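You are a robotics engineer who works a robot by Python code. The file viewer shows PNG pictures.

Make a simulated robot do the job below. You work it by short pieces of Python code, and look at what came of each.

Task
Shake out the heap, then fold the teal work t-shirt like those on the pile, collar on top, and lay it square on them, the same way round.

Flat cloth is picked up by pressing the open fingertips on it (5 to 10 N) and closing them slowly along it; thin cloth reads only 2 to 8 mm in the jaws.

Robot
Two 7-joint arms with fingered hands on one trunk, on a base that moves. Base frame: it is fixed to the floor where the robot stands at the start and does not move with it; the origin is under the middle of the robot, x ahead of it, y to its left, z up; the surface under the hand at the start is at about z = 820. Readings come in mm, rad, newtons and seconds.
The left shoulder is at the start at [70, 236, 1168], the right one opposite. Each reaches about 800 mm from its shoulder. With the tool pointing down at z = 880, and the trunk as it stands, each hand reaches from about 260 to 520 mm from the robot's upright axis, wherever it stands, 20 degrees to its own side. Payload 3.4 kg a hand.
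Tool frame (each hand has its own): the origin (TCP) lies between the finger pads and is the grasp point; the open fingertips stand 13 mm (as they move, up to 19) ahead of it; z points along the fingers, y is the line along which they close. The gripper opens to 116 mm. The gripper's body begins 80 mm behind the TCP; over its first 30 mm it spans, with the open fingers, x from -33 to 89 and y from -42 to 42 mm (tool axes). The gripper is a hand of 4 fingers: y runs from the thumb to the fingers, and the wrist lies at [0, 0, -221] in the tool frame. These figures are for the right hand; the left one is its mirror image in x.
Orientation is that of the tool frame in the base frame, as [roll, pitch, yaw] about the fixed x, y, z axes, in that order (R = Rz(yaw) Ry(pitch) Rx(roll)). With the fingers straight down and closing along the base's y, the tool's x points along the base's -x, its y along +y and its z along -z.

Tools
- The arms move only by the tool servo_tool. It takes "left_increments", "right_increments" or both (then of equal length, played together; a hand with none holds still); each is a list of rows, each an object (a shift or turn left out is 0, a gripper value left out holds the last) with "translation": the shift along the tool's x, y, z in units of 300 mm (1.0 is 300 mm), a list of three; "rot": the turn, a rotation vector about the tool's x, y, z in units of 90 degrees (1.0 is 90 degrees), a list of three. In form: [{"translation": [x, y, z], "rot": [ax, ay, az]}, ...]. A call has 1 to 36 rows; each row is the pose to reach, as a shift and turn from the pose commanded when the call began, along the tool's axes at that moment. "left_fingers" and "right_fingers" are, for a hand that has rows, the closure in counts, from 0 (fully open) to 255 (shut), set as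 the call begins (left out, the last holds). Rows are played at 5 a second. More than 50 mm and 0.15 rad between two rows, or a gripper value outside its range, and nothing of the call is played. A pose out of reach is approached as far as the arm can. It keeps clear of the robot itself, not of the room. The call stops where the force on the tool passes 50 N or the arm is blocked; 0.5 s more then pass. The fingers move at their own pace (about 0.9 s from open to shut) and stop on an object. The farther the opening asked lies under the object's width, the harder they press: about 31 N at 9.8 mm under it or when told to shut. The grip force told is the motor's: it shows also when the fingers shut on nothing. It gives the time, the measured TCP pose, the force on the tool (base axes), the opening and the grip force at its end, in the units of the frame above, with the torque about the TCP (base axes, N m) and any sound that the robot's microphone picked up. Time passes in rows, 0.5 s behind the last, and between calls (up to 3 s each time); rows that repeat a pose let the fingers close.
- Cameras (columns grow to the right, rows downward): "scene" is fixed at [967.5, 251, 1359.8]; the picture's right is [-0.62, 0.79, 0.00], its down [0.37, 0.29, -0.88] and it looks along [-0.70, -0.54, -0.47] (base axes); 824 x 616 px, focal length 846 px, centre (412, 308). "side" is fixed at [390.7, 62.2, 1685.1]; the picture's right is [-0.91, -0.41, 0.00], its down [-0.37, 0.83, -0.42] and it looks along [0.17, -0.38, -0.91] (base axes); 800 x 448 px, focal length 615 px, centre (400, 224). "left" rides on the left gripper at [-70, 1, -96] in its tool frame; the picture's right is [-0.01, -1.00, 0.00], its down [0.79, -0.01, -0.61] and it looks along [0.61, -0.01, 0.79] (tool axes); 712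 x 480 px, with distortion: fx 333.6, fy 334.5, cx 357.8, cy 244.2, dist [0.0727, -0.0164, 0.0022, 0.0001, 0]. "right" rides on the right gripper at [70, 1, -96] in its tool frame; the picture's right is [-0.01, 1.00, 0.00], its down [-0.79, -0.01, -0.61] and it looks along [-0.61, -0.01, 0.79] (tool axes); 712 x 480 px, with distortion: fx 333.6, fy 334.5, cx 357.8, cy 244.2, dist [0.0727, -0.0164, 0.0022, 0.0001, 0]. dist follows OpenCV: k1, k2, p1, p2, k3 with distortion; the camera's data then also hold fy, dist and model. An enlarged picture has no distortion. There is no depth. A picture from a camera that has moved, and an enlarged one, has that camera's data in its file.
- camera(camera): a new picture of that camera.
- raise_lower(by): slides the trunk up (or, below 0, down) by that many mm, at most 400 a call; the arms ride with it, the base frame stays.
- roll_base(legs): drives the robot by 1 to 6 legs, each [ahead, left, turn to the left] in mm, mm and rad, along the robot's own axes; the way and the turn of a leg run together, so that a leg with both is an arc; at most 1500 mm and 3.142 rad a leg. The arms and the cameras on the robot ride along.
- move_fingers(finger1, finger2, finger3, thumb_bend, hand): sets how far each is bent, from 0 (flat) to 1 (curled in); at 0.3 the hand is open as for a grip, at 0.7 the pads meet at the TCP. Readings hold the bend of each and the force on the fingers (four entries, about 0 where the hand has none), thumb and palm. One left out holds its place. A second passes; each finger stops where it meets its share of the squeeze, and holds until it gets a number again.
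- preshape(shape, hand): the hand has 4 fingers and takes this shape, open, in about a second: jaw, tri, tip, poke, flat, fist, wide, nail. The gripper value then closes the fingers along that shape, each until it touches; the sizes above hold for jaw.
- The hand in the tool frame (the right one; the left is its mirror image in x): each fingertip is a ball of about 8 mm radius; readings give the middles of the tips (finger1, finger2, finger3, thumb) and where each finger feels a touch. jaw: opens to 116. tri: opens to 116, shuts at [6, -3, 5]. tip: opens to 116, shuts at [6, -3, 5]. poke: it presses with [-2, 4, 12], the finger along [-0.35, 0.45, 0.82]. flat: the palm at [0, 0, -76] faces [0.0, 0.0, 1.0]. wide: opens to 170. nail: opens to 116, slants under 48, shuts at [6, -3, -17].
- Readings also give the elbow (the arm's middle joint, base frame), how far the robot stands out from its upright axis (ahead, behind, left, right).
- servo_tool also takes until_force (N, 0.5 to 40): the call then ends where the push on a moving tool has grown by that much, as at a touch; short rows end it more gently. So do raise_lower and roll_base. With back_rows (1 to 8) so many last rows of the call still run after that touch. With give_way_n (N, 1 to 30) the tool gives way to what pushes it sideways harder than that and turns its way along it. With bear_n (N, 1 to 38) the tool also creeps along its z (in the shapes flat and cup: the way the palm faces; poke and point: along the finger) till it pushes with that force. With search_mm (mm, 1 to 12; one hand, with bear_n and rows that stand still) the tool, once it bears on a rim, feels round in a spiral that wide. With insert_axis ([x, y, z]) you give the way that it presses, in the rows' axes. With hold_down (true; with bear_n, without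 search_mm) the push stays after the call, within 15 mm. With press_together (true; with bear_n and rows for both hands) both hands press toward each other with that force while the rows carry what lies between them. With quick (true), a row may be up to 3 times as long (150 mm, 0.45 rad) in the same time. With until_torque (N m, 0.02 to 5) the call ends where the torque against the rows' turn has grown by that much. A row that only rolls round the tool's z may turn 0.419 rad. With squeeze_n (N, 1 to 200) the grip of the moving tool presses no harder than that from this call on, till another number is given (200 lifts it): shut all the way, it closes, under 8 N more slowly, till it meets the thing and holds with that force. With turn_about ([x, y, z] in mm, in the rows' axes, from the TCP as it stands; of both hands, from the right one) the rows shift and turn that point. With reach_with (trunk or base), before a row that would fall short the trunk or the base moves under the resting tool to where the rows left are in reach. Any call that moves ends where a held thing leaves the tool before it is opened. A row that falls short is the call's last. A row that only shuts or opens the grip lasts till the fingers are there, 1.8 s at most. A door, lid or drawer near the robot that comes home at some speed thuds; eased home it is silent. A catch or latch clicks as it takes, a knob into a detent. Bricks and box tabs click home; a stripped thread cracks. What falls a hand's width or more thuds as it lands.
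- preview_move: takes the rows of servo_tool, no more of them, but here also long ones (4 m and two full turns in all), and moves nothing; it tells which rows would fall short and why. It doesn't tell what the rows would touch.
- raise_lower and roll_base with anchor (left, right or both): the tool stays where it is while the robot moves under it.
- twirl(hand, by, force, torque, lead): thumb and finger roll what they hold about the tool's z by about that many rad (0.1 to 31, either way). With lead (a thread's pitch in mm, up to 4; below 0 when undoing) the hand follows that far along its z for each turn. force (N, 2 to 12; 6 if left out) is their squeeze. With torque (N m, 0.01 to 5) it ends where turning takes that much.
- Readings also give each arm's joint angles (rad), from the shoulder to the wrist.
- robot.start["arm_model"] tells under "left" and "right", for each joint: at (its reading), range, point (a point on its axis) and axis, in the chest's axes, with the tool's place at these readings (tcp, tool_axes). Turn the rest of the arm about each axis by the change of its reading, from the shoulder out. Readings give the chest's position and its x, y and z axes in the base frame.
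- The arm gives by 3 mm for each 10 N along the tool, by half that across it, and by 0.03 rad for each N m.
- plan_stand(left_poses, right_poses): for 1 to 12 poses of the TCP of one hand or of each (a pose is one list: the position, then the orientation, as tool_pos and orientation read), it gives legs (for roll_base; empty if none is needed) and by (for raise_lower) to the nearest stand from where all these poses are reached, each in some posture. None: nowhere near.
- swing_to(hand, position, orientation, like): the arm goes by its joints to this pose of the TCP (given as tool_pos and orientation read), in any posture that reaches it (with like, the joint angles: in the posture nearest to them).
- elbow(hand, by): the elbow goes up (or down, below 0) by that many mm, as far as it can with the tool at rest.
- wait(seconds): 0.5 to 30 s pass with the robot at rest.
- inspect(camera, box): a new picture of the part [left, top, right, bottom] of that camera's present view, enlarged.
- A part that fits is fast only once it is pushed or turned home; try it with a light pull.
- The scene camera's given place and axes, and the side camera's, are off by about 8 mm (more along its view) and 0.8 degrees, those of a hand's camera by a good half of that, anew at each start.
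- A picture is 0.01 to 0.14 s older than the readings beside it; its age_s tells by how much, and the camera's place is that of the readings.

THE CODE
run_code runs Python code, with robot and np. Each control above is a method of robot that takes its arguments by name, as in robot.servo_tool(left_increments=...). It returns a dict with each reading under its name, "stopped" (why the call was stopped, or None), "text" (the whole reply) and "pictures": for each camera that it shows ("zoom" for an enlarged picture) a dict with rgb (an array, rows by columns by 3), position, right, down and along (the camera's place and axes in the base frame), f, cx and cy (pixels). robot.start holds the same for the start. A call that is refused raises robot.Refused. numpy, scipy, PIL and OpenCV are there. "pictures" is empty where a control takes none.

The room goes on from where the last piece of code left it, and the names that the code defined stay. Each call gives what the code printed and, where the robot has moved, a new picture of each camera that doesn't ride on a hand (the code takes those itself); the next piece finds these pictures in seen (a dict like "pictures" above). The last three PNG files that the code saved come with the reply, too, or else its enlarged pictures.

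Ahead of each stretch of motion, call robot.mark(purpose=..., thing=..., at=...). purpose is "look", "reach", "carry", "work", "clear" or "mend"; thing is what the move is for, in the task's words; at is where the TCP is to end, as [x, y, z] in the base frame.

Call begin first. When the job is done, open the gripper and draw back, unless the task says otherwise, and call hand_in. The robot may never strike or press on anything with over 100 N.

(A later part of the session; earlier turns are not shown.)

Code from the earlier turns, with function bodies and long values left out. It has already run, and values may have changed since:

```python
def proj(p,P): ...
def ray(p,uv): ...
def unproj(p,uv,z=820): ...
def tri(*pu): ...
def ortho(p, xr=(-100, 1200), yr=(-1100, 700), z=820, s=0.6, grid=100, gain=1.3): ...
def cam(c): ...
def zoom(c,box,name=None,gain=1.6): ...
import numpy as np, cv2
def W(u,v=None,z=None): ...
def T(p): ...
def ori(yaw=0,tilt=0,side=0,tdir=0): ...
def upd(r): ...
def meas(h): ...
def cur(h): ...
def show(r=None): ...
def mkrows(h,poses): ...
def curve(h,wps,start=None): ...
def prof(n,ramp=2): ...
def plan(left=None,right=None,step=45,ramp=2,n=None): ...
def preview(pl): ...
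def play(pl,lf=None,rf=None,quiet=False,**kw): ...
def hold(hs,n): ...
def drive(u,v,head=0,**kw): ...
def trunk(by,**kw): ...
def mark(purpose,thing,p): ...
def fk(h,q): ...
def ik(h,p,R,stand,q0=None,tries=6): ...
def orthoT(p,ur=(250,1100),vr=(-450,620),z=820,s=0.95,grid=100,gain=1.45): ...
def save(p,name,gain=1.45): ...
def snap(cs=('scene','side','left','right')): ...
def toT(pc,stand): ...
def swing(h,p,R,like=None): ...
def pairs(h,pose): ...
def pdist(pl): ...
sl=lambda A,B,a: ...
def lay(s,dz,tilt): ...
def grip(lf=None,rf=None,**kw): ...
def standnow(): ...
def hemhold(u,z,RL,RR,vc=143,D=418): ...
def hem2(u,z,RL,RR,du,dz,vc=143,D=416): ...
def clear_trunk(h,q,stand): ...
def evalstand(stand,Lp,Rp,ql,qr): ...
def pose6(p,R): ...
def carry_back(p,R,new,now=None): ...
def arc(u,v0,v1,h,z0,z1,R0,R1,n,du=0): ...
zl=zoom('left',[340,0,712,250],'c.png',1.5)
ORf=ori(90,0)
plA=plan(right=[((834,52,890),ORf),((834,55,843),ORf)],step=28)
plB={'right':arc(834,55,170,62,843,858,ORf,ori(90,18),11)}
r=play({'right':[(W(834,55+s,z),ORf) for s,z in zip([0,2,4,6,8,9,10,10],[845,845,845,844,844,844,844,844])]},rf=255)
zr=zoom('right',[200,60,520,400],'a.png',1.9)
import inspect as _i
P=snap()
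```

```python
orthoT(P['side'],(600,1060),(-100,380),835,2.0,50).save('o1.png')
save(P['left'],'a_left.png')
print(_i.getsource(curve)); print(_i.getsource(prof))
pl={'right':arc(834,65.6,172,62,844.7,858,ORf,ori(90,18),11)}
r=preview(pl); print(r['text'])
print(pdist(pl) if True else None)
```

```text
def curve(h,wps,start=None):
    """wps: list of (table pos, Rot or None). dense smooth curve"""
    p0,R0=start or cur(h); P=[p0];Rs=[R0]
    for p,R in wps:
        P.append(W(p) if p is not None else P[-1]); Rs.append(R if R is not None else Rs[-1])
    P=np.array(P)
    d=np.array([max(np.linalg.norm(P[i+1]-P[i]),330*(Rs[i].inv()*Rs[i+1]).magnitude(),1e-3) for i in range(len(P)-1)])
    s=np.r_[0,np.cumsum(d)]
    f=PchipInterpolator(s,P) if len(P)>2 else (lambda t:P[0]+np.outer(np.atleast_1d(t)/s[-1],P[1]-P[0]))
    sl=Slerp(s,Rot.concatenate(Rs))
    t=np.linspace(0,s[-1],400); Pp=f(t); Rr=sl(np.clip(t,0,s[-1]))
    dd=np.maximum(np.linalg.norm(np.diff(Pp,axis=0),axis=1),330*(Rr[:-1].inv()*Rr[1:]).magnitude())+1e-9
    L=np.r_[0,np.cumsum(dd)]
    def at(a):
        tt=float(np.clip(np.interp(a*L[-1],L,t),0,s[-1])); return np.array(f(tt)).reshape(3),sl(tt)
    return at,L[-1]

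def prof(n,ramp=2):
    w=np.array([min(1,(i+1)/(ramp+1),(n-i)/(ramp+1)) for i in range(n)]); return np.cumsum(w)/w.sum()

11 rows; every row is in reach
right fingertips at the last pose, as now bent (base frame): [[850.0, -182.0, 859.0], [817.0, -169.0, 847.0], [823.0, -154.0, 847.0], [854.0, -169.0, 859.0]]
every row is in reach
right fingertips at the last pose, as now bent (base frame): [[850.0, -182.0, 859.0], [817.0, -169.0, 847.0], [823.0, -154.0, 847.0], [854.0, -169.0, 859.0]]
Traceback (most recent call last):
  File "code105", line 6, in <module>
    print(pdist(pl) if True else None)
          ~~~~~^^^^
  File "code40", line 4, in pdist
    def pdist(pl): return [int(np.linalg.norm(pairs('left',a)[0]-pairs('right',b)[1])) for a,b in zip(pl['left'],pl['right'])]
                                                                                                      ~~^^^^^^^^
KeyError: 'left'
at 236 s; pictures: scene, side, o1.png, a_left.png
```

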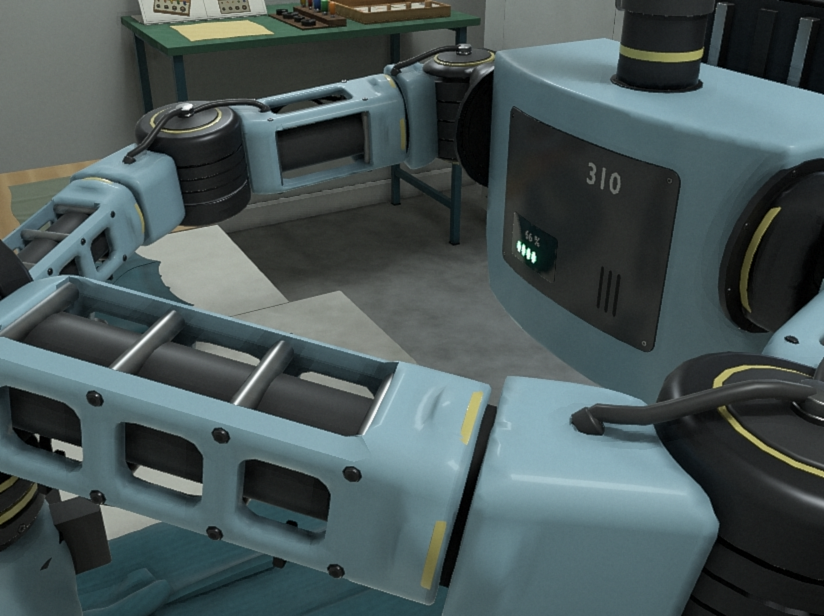

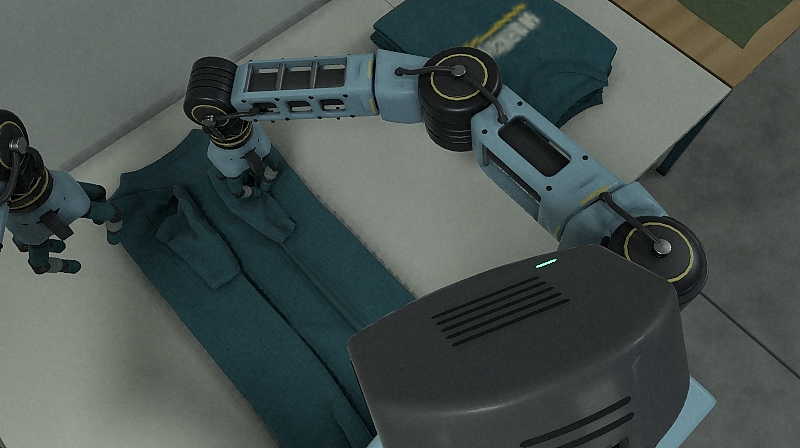

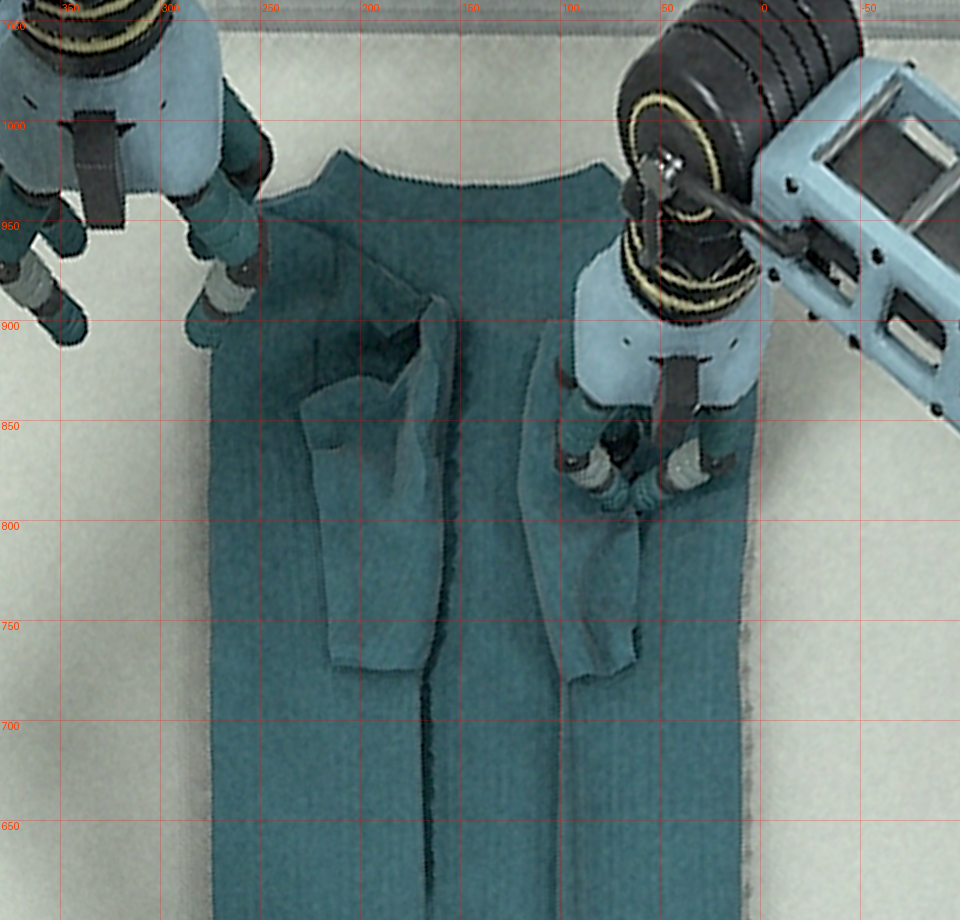

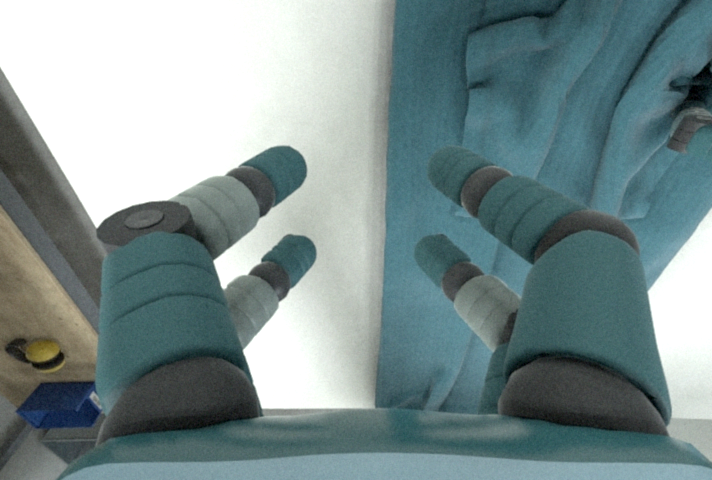

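```python
OLf=ori(-90,0)
pl={'right':arc(834,65.6,174,60,844.7,858,ORf,ori(90,16),11)}
pl['left']=plan(left=[((826,335,975),OLf)],n=11)['left']
r=preview(pl); print(r['text'][:200])
mark('work','teal work t-shirt (right sleeve)',(834,174,858))
play(pl)
P=snap(); save(P['right'],'a_right.png'); save(P['left'],'a_left.png')
orthoT(P['side'],(600,1060),(-100,380),835,2.0,50).save('o1.png')
```

```text
11 rows; every row is in reach
left fingertips at the last pose, as now bent (base frame): [[920.0, 5.0, 970.0], [885.0, 19.0, 970.0], [863.0, -33.0, 970.0], [896.0, -48.0, 970.0]]
right fingertips at the last pose, as now bent (base frame): [[851.0, -180.0, 858.0], [817.0, -167.0, 847.0], [823.0, -152.0, 847.0], [855.0, -167.0, 859.0]]
every row is in reach
left fingertips at the last pose, as now bent (base frame): [[920.0, 5.0, 970.0], [885.0, 19.0, 970.0], [863.0, -33.0, 970.0], [896.0, -48.0, 970.0]]
right fingertips at the last
t 239.9 stop None base [255. 129.] -0.1 chest z 1131.7
  left [825.9 335.4 974.7] z [-0. -0. -1.] y [-0.  1. -0.] F [3.9 5.1 1.2] w 39.7 g 0.1 ff [0.0, 0.0, 0.1, 0.0, 0.0, 0.0] 
     q [ 1.65  0.59 -1.48  1.25 -1.55  1.72 -0.9 ] elb [ 569.  498. 1153.]
  right [833.8 173.8 858.4] z [ 0.28 -0.   -0.96] y [-0. -1. -0.] F [3.  2.7 2.8] w 0.0 g 31.1 ff [0.0, 0.0, 0.0, 0.0, 0.0, 0.0] 
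     q [ 1.54  0.   -1.74  1.07 -1.77  1.28 -0.45] elb [ 598.  -75. 1120.]
at 240 s; pictures: scene, side, a_right.png, a_left.png, o1.png
```

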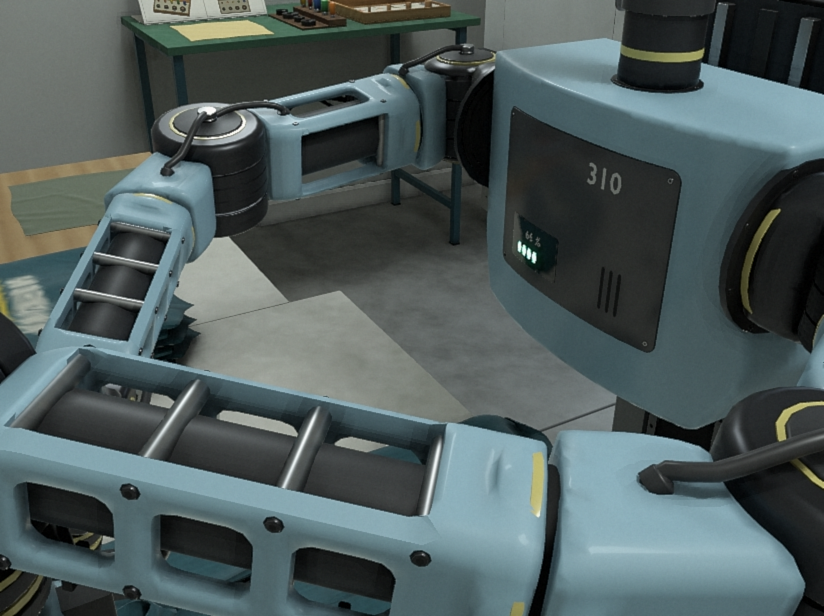

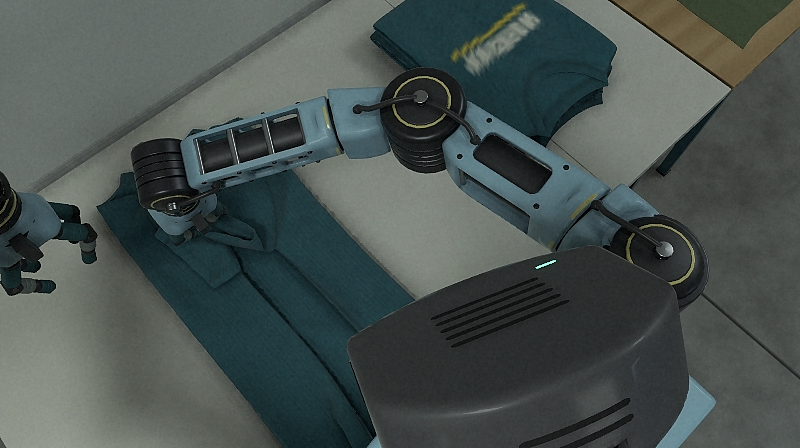

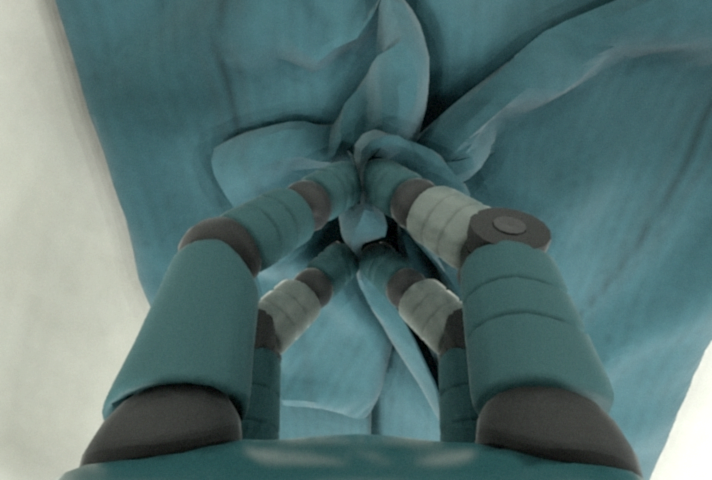

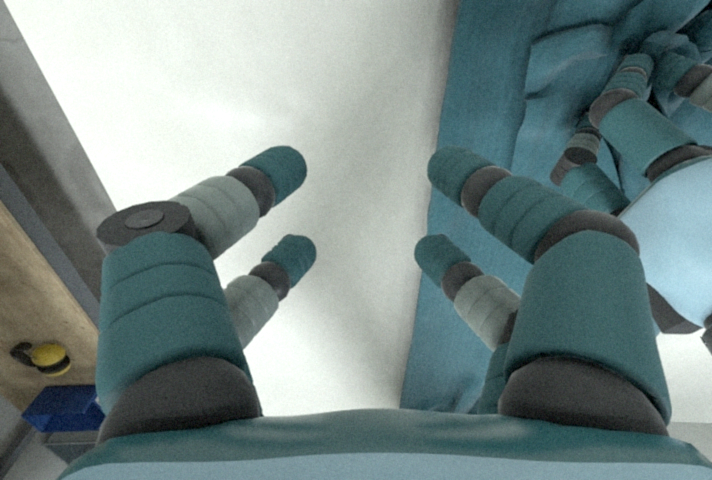

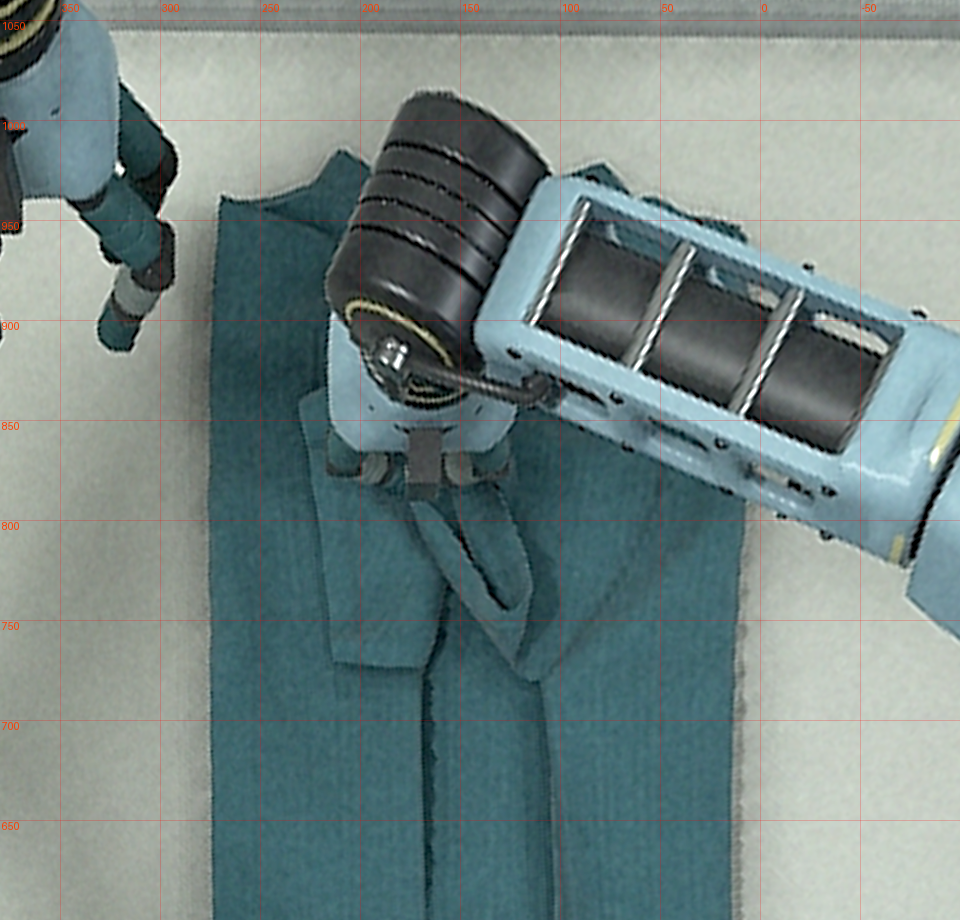

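```python
zoom('side',[150,160,330,300],'z1.png',1.8)
zoom('left',[480,0,712,260],'z2.png',1.3)
```

```text
at 240 s; pictures: z1.png, z2.png
```

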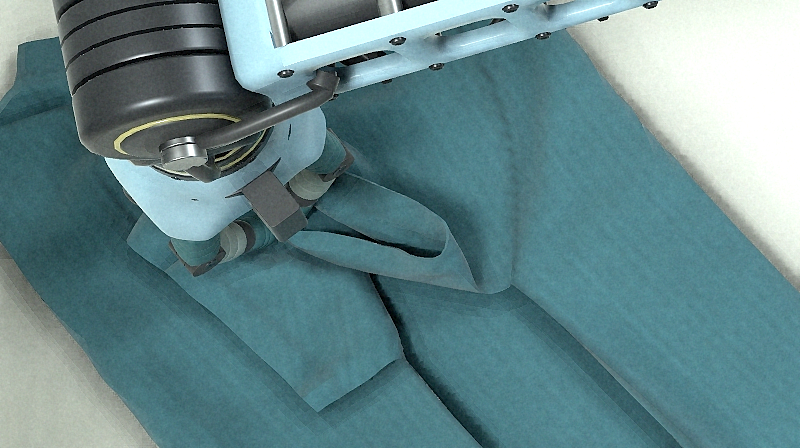

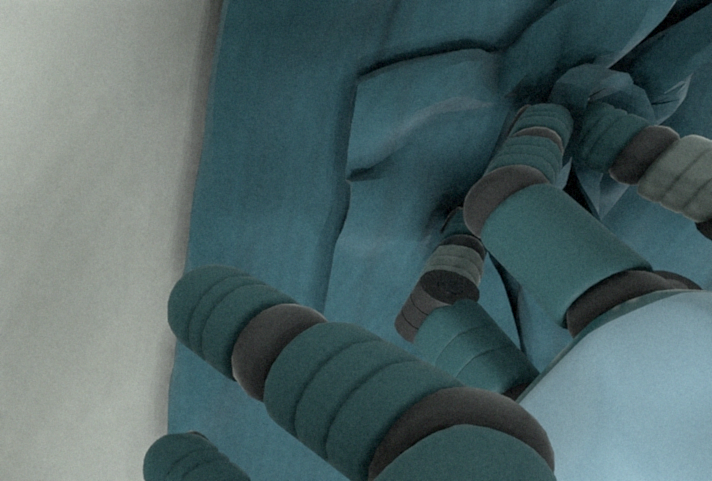

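```python
Rr=ori(90,16)
mark('work','teal work t-shirt (right sleeve)',(816,184,858))
play(plan(right=[((816,184,858),Rr)],n=3),quiet=True)
P=snap(); zoom('side',[150,160,330,300],'z1.png',1.8)
mark('clear','teal work t-shirt (right sleeve)',(830,60,960))
pl=plan(right=[((814,196,862),Rr)],n=5); pl['right']+= [pl['right'][-1]]*1
play(pl,rf=160)
P=snap(); save(P['right'],'a_right.png'); zoom('side',[150,160,330,300],'z2.png',1.8)
```

```text
t 242.7 stop None base [255. 129.] -0.1 chest z 1131.7
  left [826.  335.5 974.7] z [-0. -0. -1.] y [-0.  1. -0.] F [3.9 5.4 0.8] w 39.7 g 0.1 ff [0.0, 0.0, 0.0, 0.0, 0.0, 0.0] 
     q [ 1.65  0.59 -1.48  1.25 -1.55  1.72 -0.9 ] elb [ 569.  498. 1153.]
  right [814.  196.1 862.6] z [ 0.28 -0.   -0.96] y [-0. -1.  0.] F [2.9 3.4 2.2] w 44.5 g 0.3 ff [0.0, 0.0, 0.0, 0.1, 0.0, 0.0] 
     q [ 1.56 -0.04 -1.74  1.11 -1.78  1.3  -0.38] elb [ 597.  -65. 1123.]
at 243 s; pictures: scene, side, z1.png, a_right.png, z2.png
```

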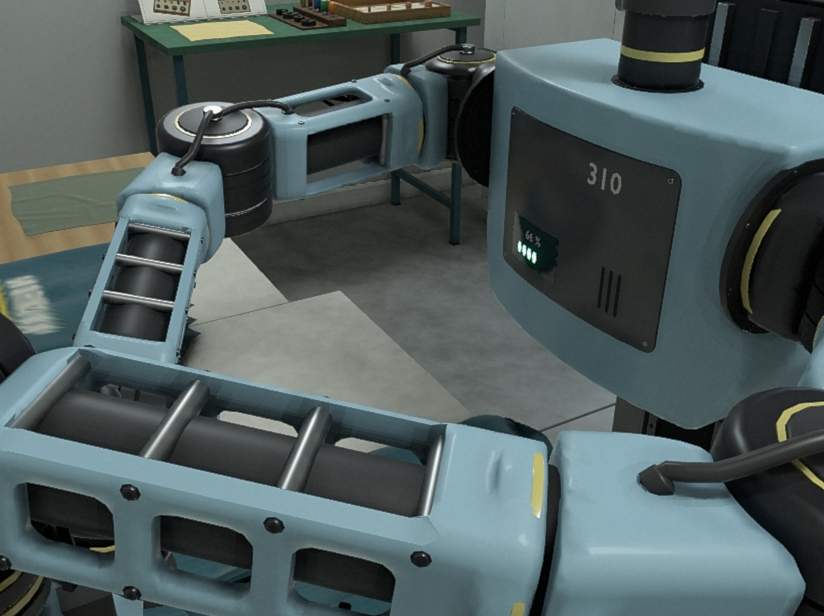

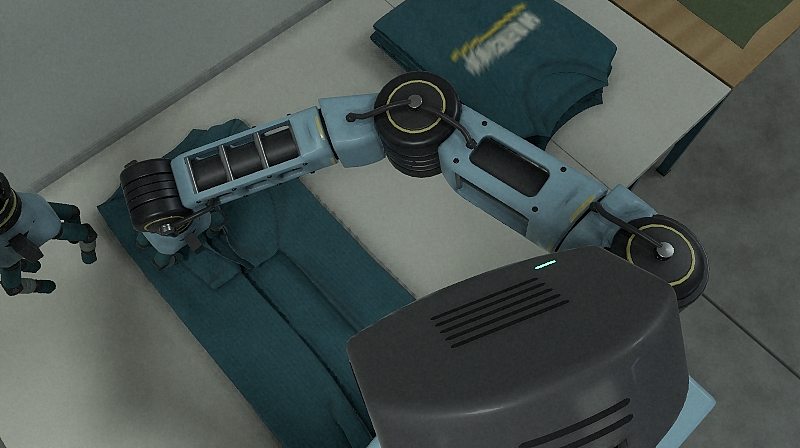

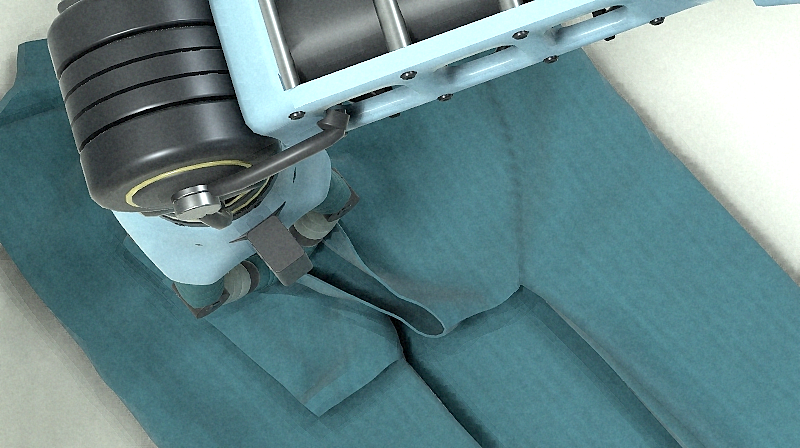

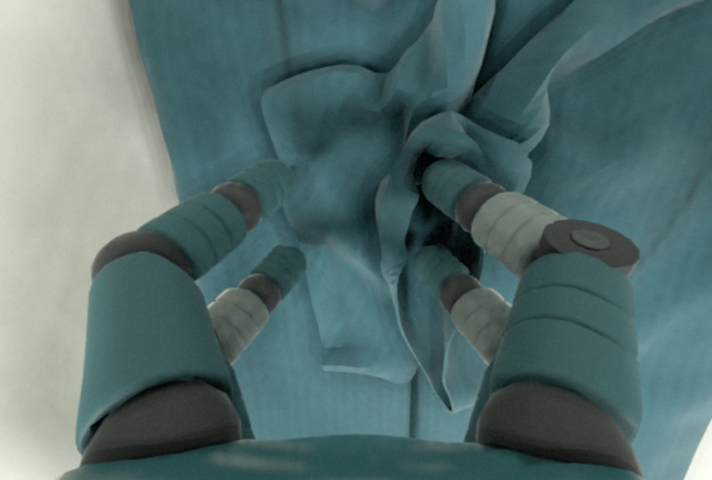

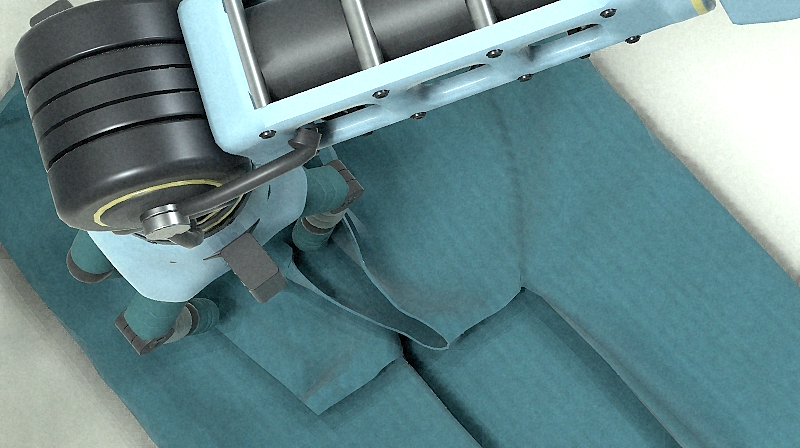

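```python
pl=plan(right=[((812,214,890),Rr),((820,195,945),Rr),((860,-20,965),ori(90,20))],step=42)
print(len(pl['right']), 'every row' in preview(pl)['text'])
mark('clear','teal work t-shirt (right sleeve)',(860,-20,965))
play(pl)
P=snap(); save(P['right'],'a_right.png'); save(P['left'],'a_left.png')
orthoT(P['side'],(600,1060),(-100,380),835,2.0,50).save('o1.png')
```

```text
10 rows; every row is in reach
right fingertips at the last pose, as now bent (base frame): [[789.0, -390.0, 968.0], [757.0, -376.0, 954.0], [780.0, -320.0, 954.0], [813.0, -334.0, 968.0]]
10 True
t 246.2 stop None base [255. 129.] -0.1 chest z 1131.7
  left [826.  334.5 974.9] z [-0. -0. -1.] y [-0.  1. -0.] F [3.9 5.4 0.9] w 39.7 g 0.1 ff [0.0, 0.0, 0.0, 0.0, 0.1, 0.0] 
     q [ 1.65  0.59 -1.48  1.25 -1.55  1.72 -0.9 ] elb [ 569.  498. 1153.]
  right [859.4 -20.2 965.4] z [ 0.34 -0.   -0.94] y [ 0. -1.  0.] F [3.8 2.9 2.6] w 44.3 g 0.1 ff [0.0, 0.0, 0.0, 0.1, 0.1, 0.1] 
     q [ 1.72  0.6  -1.64  1.48 -1.72  1.37 -0.68] elb [ 563. -234. 1165.]
at 246 s; pictures: scene, side, a_right.png, a_left.png, o1.png
```

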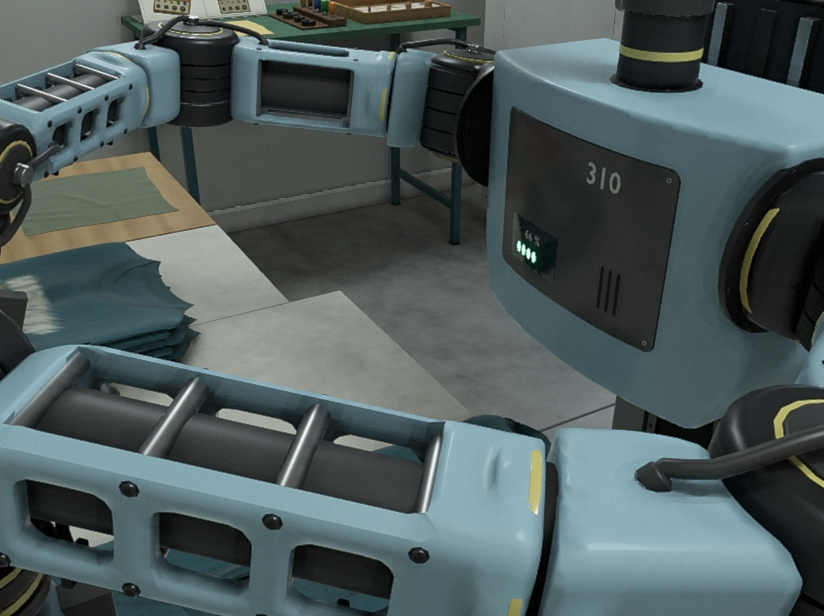

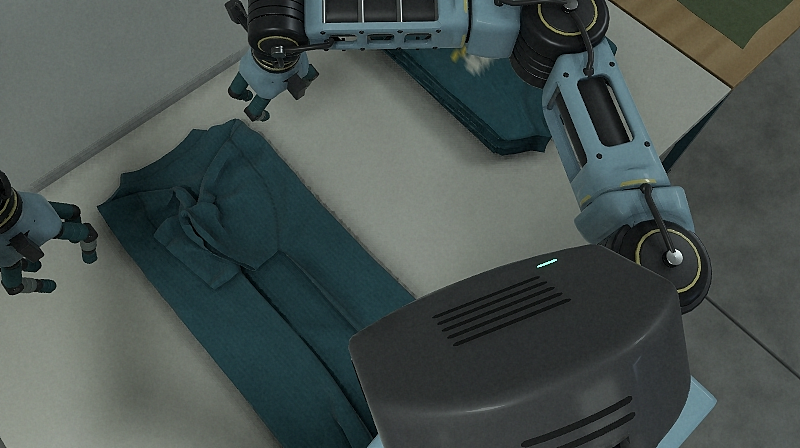

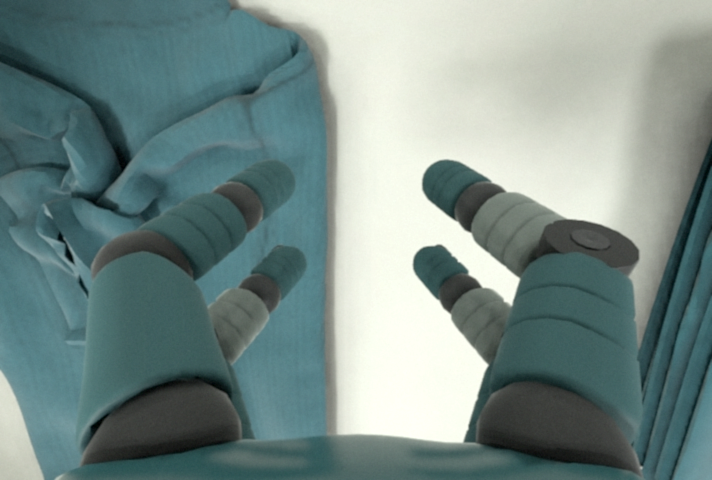

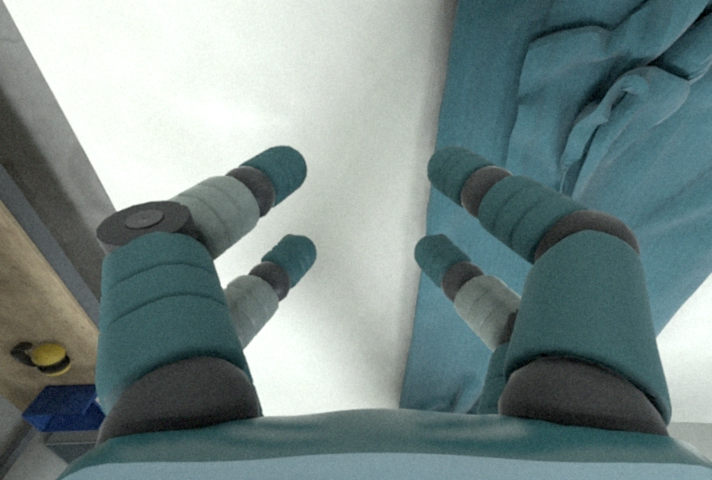

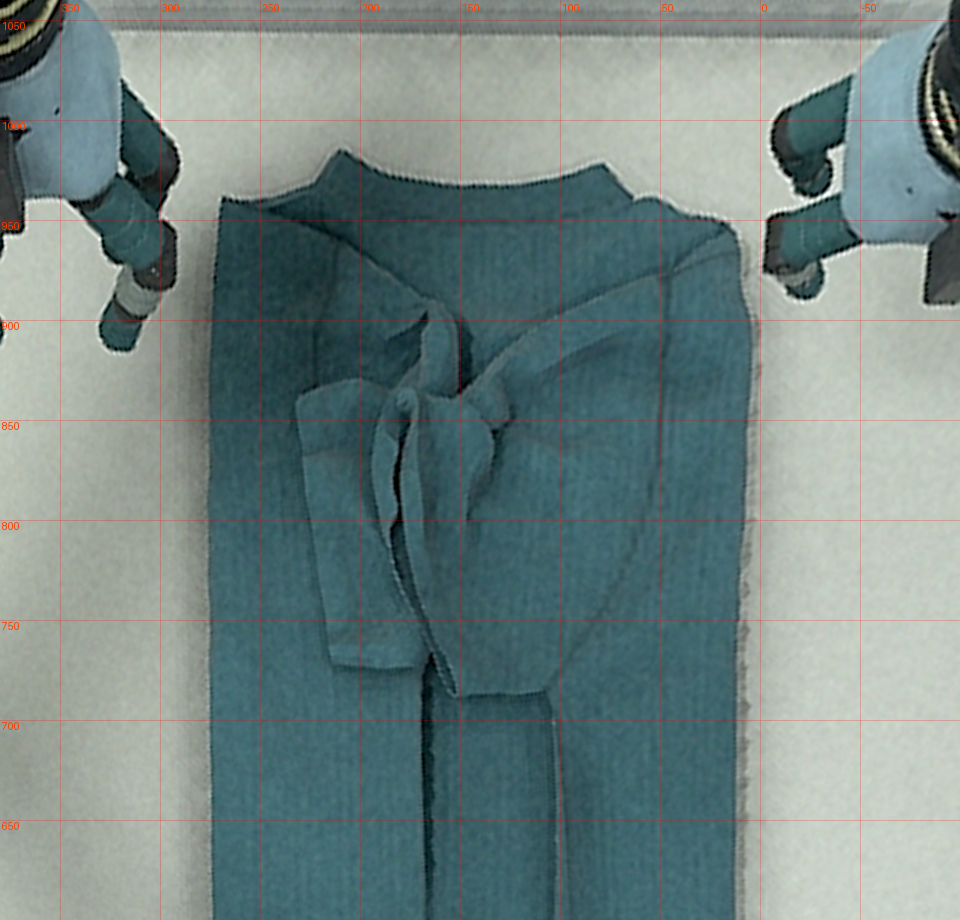

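```python
z1=zoom('side',[140,170,290,300],'z1.png',1.8)
z2=zoom('left',[470,0,712,240],'z2.png',1.3)
z3=zoom('right',[0,60,240,300],'z3.png',1.3)
print(type(z1))
```

```text
<class 'dict'>
at 246 s; pictures: z1.png, z2.png, z3.png
```

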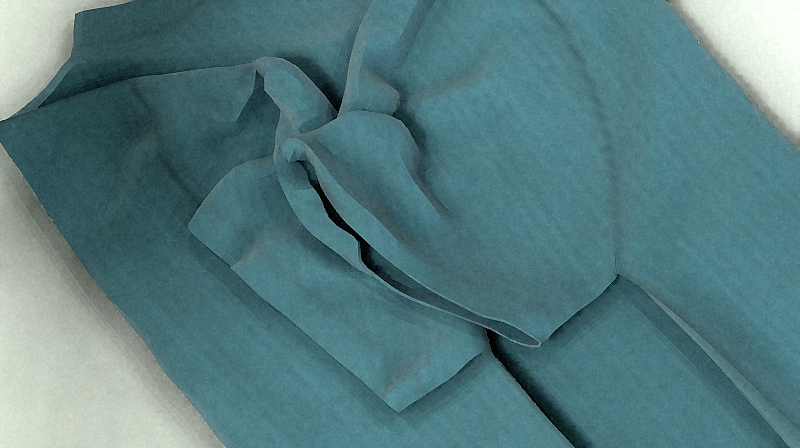

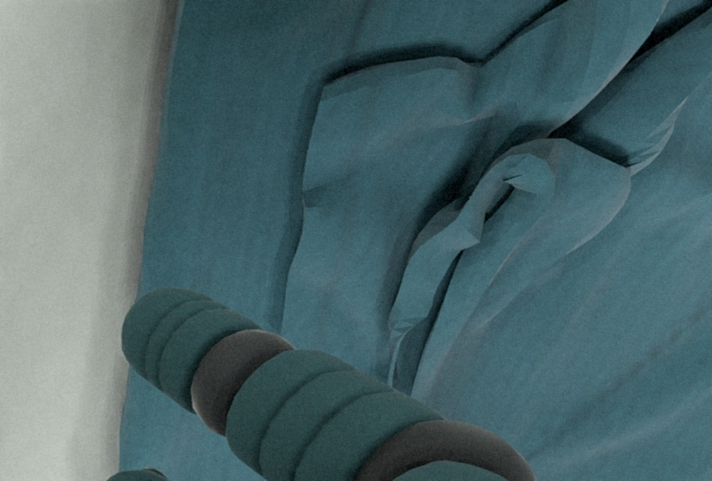

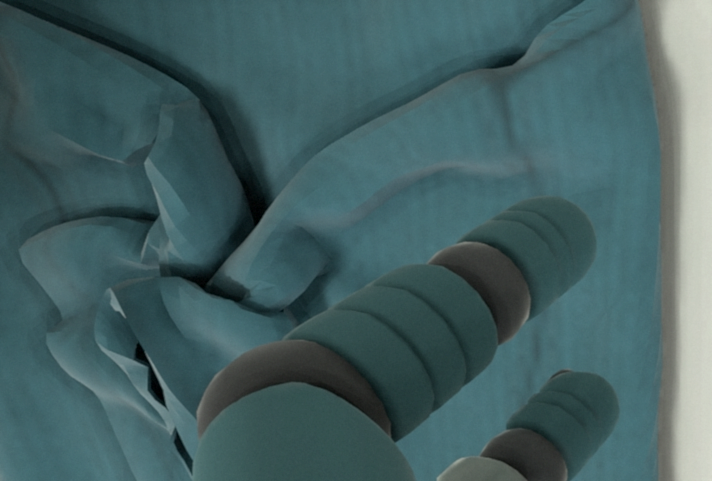

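```python
def tt(*a):
    r=tri(*a); return r
for nm,a in [('Lcuff far corner',((z1,(189,227)),(z2,(323,87)),(z3,(21,247)))),
             ('Lcuff notch',((z1,(231,266)),(z2,(304,204)),(z3,(48,337)))),
             ('Rcuff top',((z1,(297,156)),(z2,(507,179)))),
             ('Rcuff notch',((z1,(360,238)),(z2,(478,243)))),
             ]:
    r=tri(*a); print(nm,r if not isinstance(r,np.ndarray) else (r.round(1),T(r).round(1)))
```

```text
Lcuff far corner (array([ 884.53901452, -123.72870175,  832.69475354]), [1.7, 2.4, 1.4])
Lcuff notch (array([ 853.88012689, -114.1473156 ,  836.86495902]), [0.5, 1.7, 1.5])
Rcuff top (array([ 846.93054735, -166.05550341,  853.34971183]), [0.1, 0.1])
Rcuff notch (array([ 816.5259184 , -159.63811052,  831.10407784]), [9.9, 9.9])
at 246 s; pictures: none, as the robot has not moved
```

```python
pl=plan(left=[((823,245,900),OLf),((822,229,865),OLf),((822,229,844),OLf)],step=40)
print(len(pl['left']), 'every row' in preview(pl)['text'])
mark('reach','teal work t-shirt (left sleeve)',(822,217,844))
play(pl,lf=186,quiet=True)
P=snap(); save(P['left'],'a_left0.png')
pl=plan(left=[((822,217,844),OLf)],n=5,ramp=0); pl['left']+=[pl['left'][-1]]*3
play(pl,lf=255)
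P=snap(); save(P['left'],'a_left.png'); zoom('right',[0,100,240,340],'z3.png',1.3)
```

```text
7 rows; every row is in reach
left fingertips at the last pose, as now bent (base frame): [[875.0, -91.0, 839.0], [840.0, -77.0, 839.0], [818.0, -129.0, 839.0], [851.0, -144.0, 839.0]]
7 True
t 251.2 stop None base [255. 129.] -0.1 chest z 1131.7
  left [822.7 216.9 844.5] z [-0. -0. -1.] y [-0.  1. -0.] F [3.7 5.1 1.3] w 0.0 g 22.0 ff [0.0, 0.1, 0.0, 0.1, 0.0, 0.0] 
     q [ 1.44  0.29 -1.57  1.12 -1.67  1.48 -0.74] elb [ 594.  420. 1097.]
  right [859.6 -20.6 965.1] z [ 0.34  0.   -0.94] y [ 0. -1. -0.] F [3.6 3.3 2.8] w 44.3 g 0.0 ff [0.1, 0.1, 0.0, 0.0, 0.0, 0.0] 
     q [ 1.72  0.6  -1.64  1.48 -1.72  1.37 -0.68] elb [ 563. -234. 1165.]
at 252 s; pictures: scene, side, a_left0.png, a_left.png, z3.png
```

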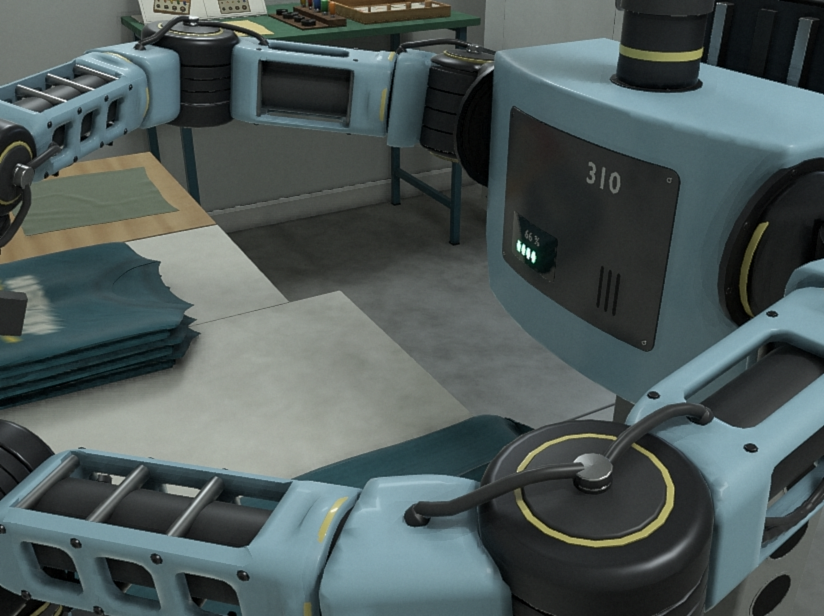

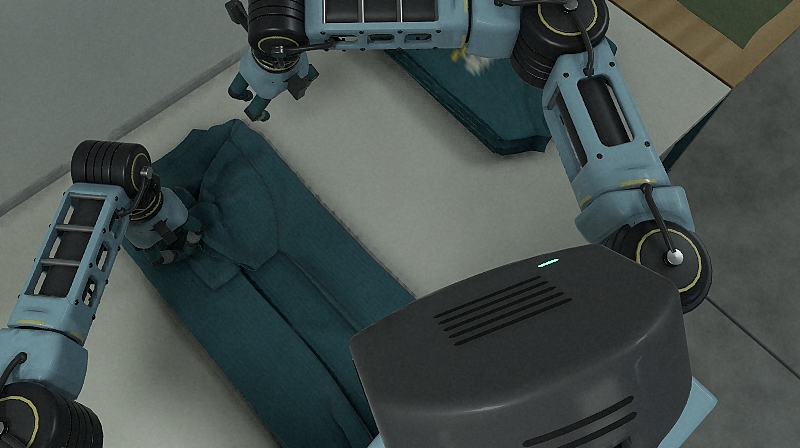

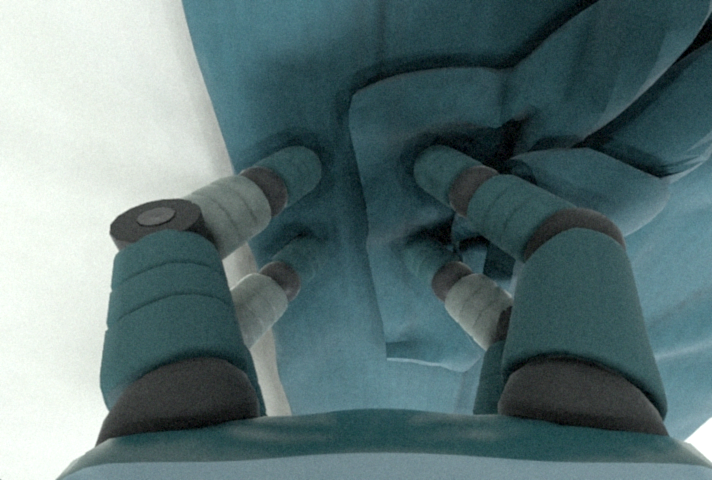

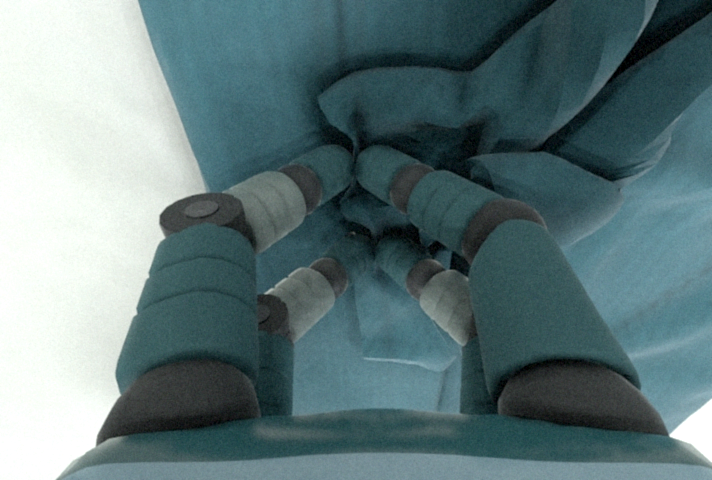

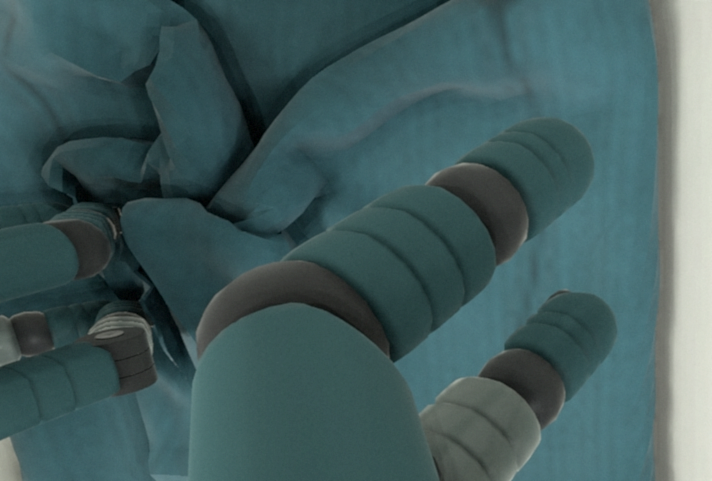

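```python
pl=plan(left=[((821,212,890),OLf),((818,178,935),ori(-90,6))],step=30)
mark('work','teal work t-shirt (left sleeve)',(815,100,862))
play(pl)
P=snap(); save(P['left'],'a_left.png'); save(P['right'],'a_right.png'); zoom('side',[120,150,300,300],'z1.png',1.8)
```

```text
t 253.7 stop None base [255. 129.] -0.1 chest z 1131.7
  left [818.4 177.7 934.8] z [ 0.11  0.   -0.99] y [-0.  1.  0.] F [4.2 5.3 0.8] w 0.0 g 31.9 ff [0.1, 0.0, 0.0, 0.0, 0.0, 0.0] 
     q [ 1.59  0.26 -1.52  1.24 -1.66  1.57 -0.6 ] elb [ 597.  412. 1138.]
  right [859.6 -20.6 965. ] z [ 0.34  0.   -0.94] y [ 0. -1. -0.] F [2.6 2.8 2.7] w 44.3 g 0.1 ff [0.0, 0.1, 0.0, 0.1, 0.1, 0.0] 
     q [ 1.72  0.6  -1.64  1.48 -1.72  1.37 -0.68] elb [ 563. -234. 1165.]
at 254 s; pictures: scene, side, a_left.png, a_right.png, z1.png
```

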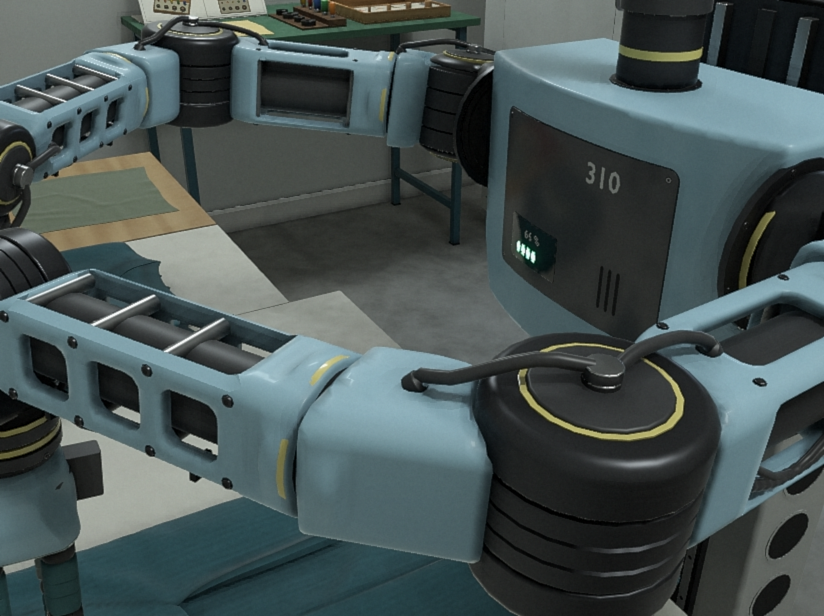

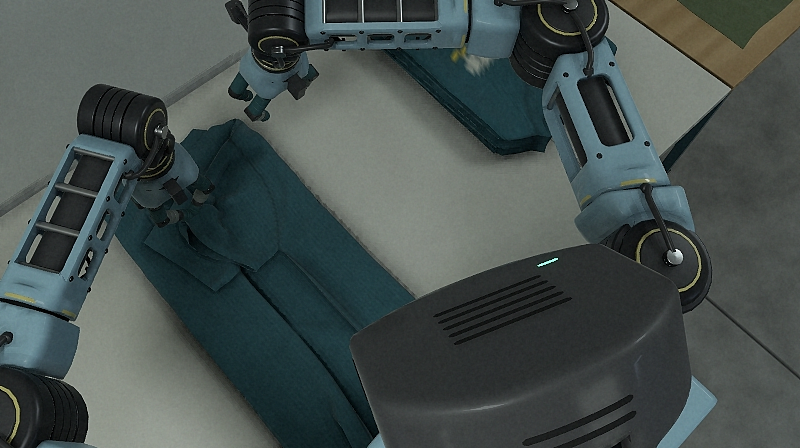

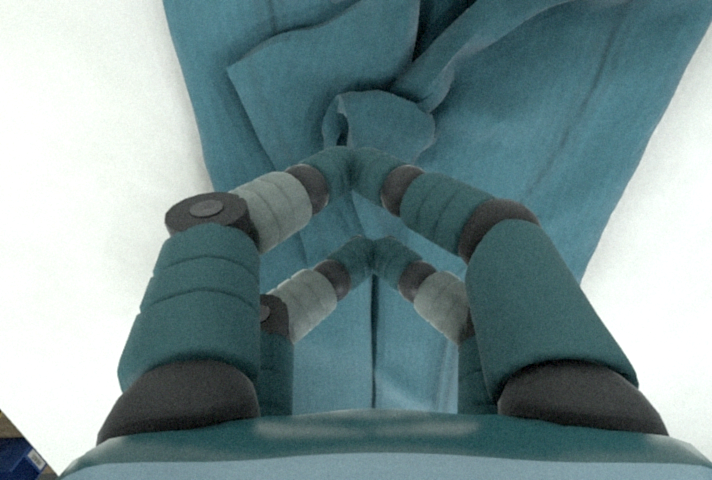

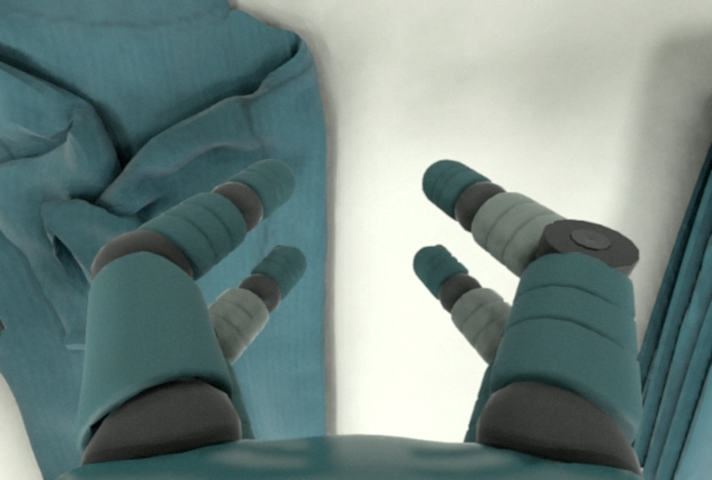

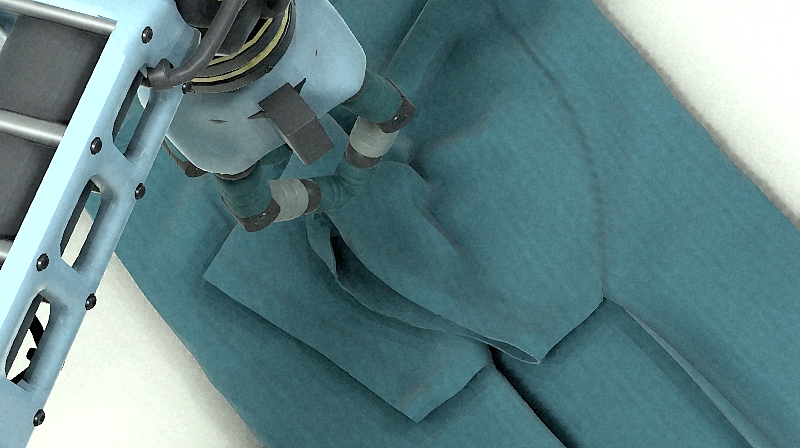

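```python
z1=zoom('side',[120,190,270,310],'z1.png',1.8)
z2=zoom('left',[190,0,470,220],'z2.png',1.2)
orthoT(P['side'],(650,1000),(50,350),835,2.6,25).save('o1.png')
```

```text
at 254 s; pictures: z1.png, z2.png, o1.png
```

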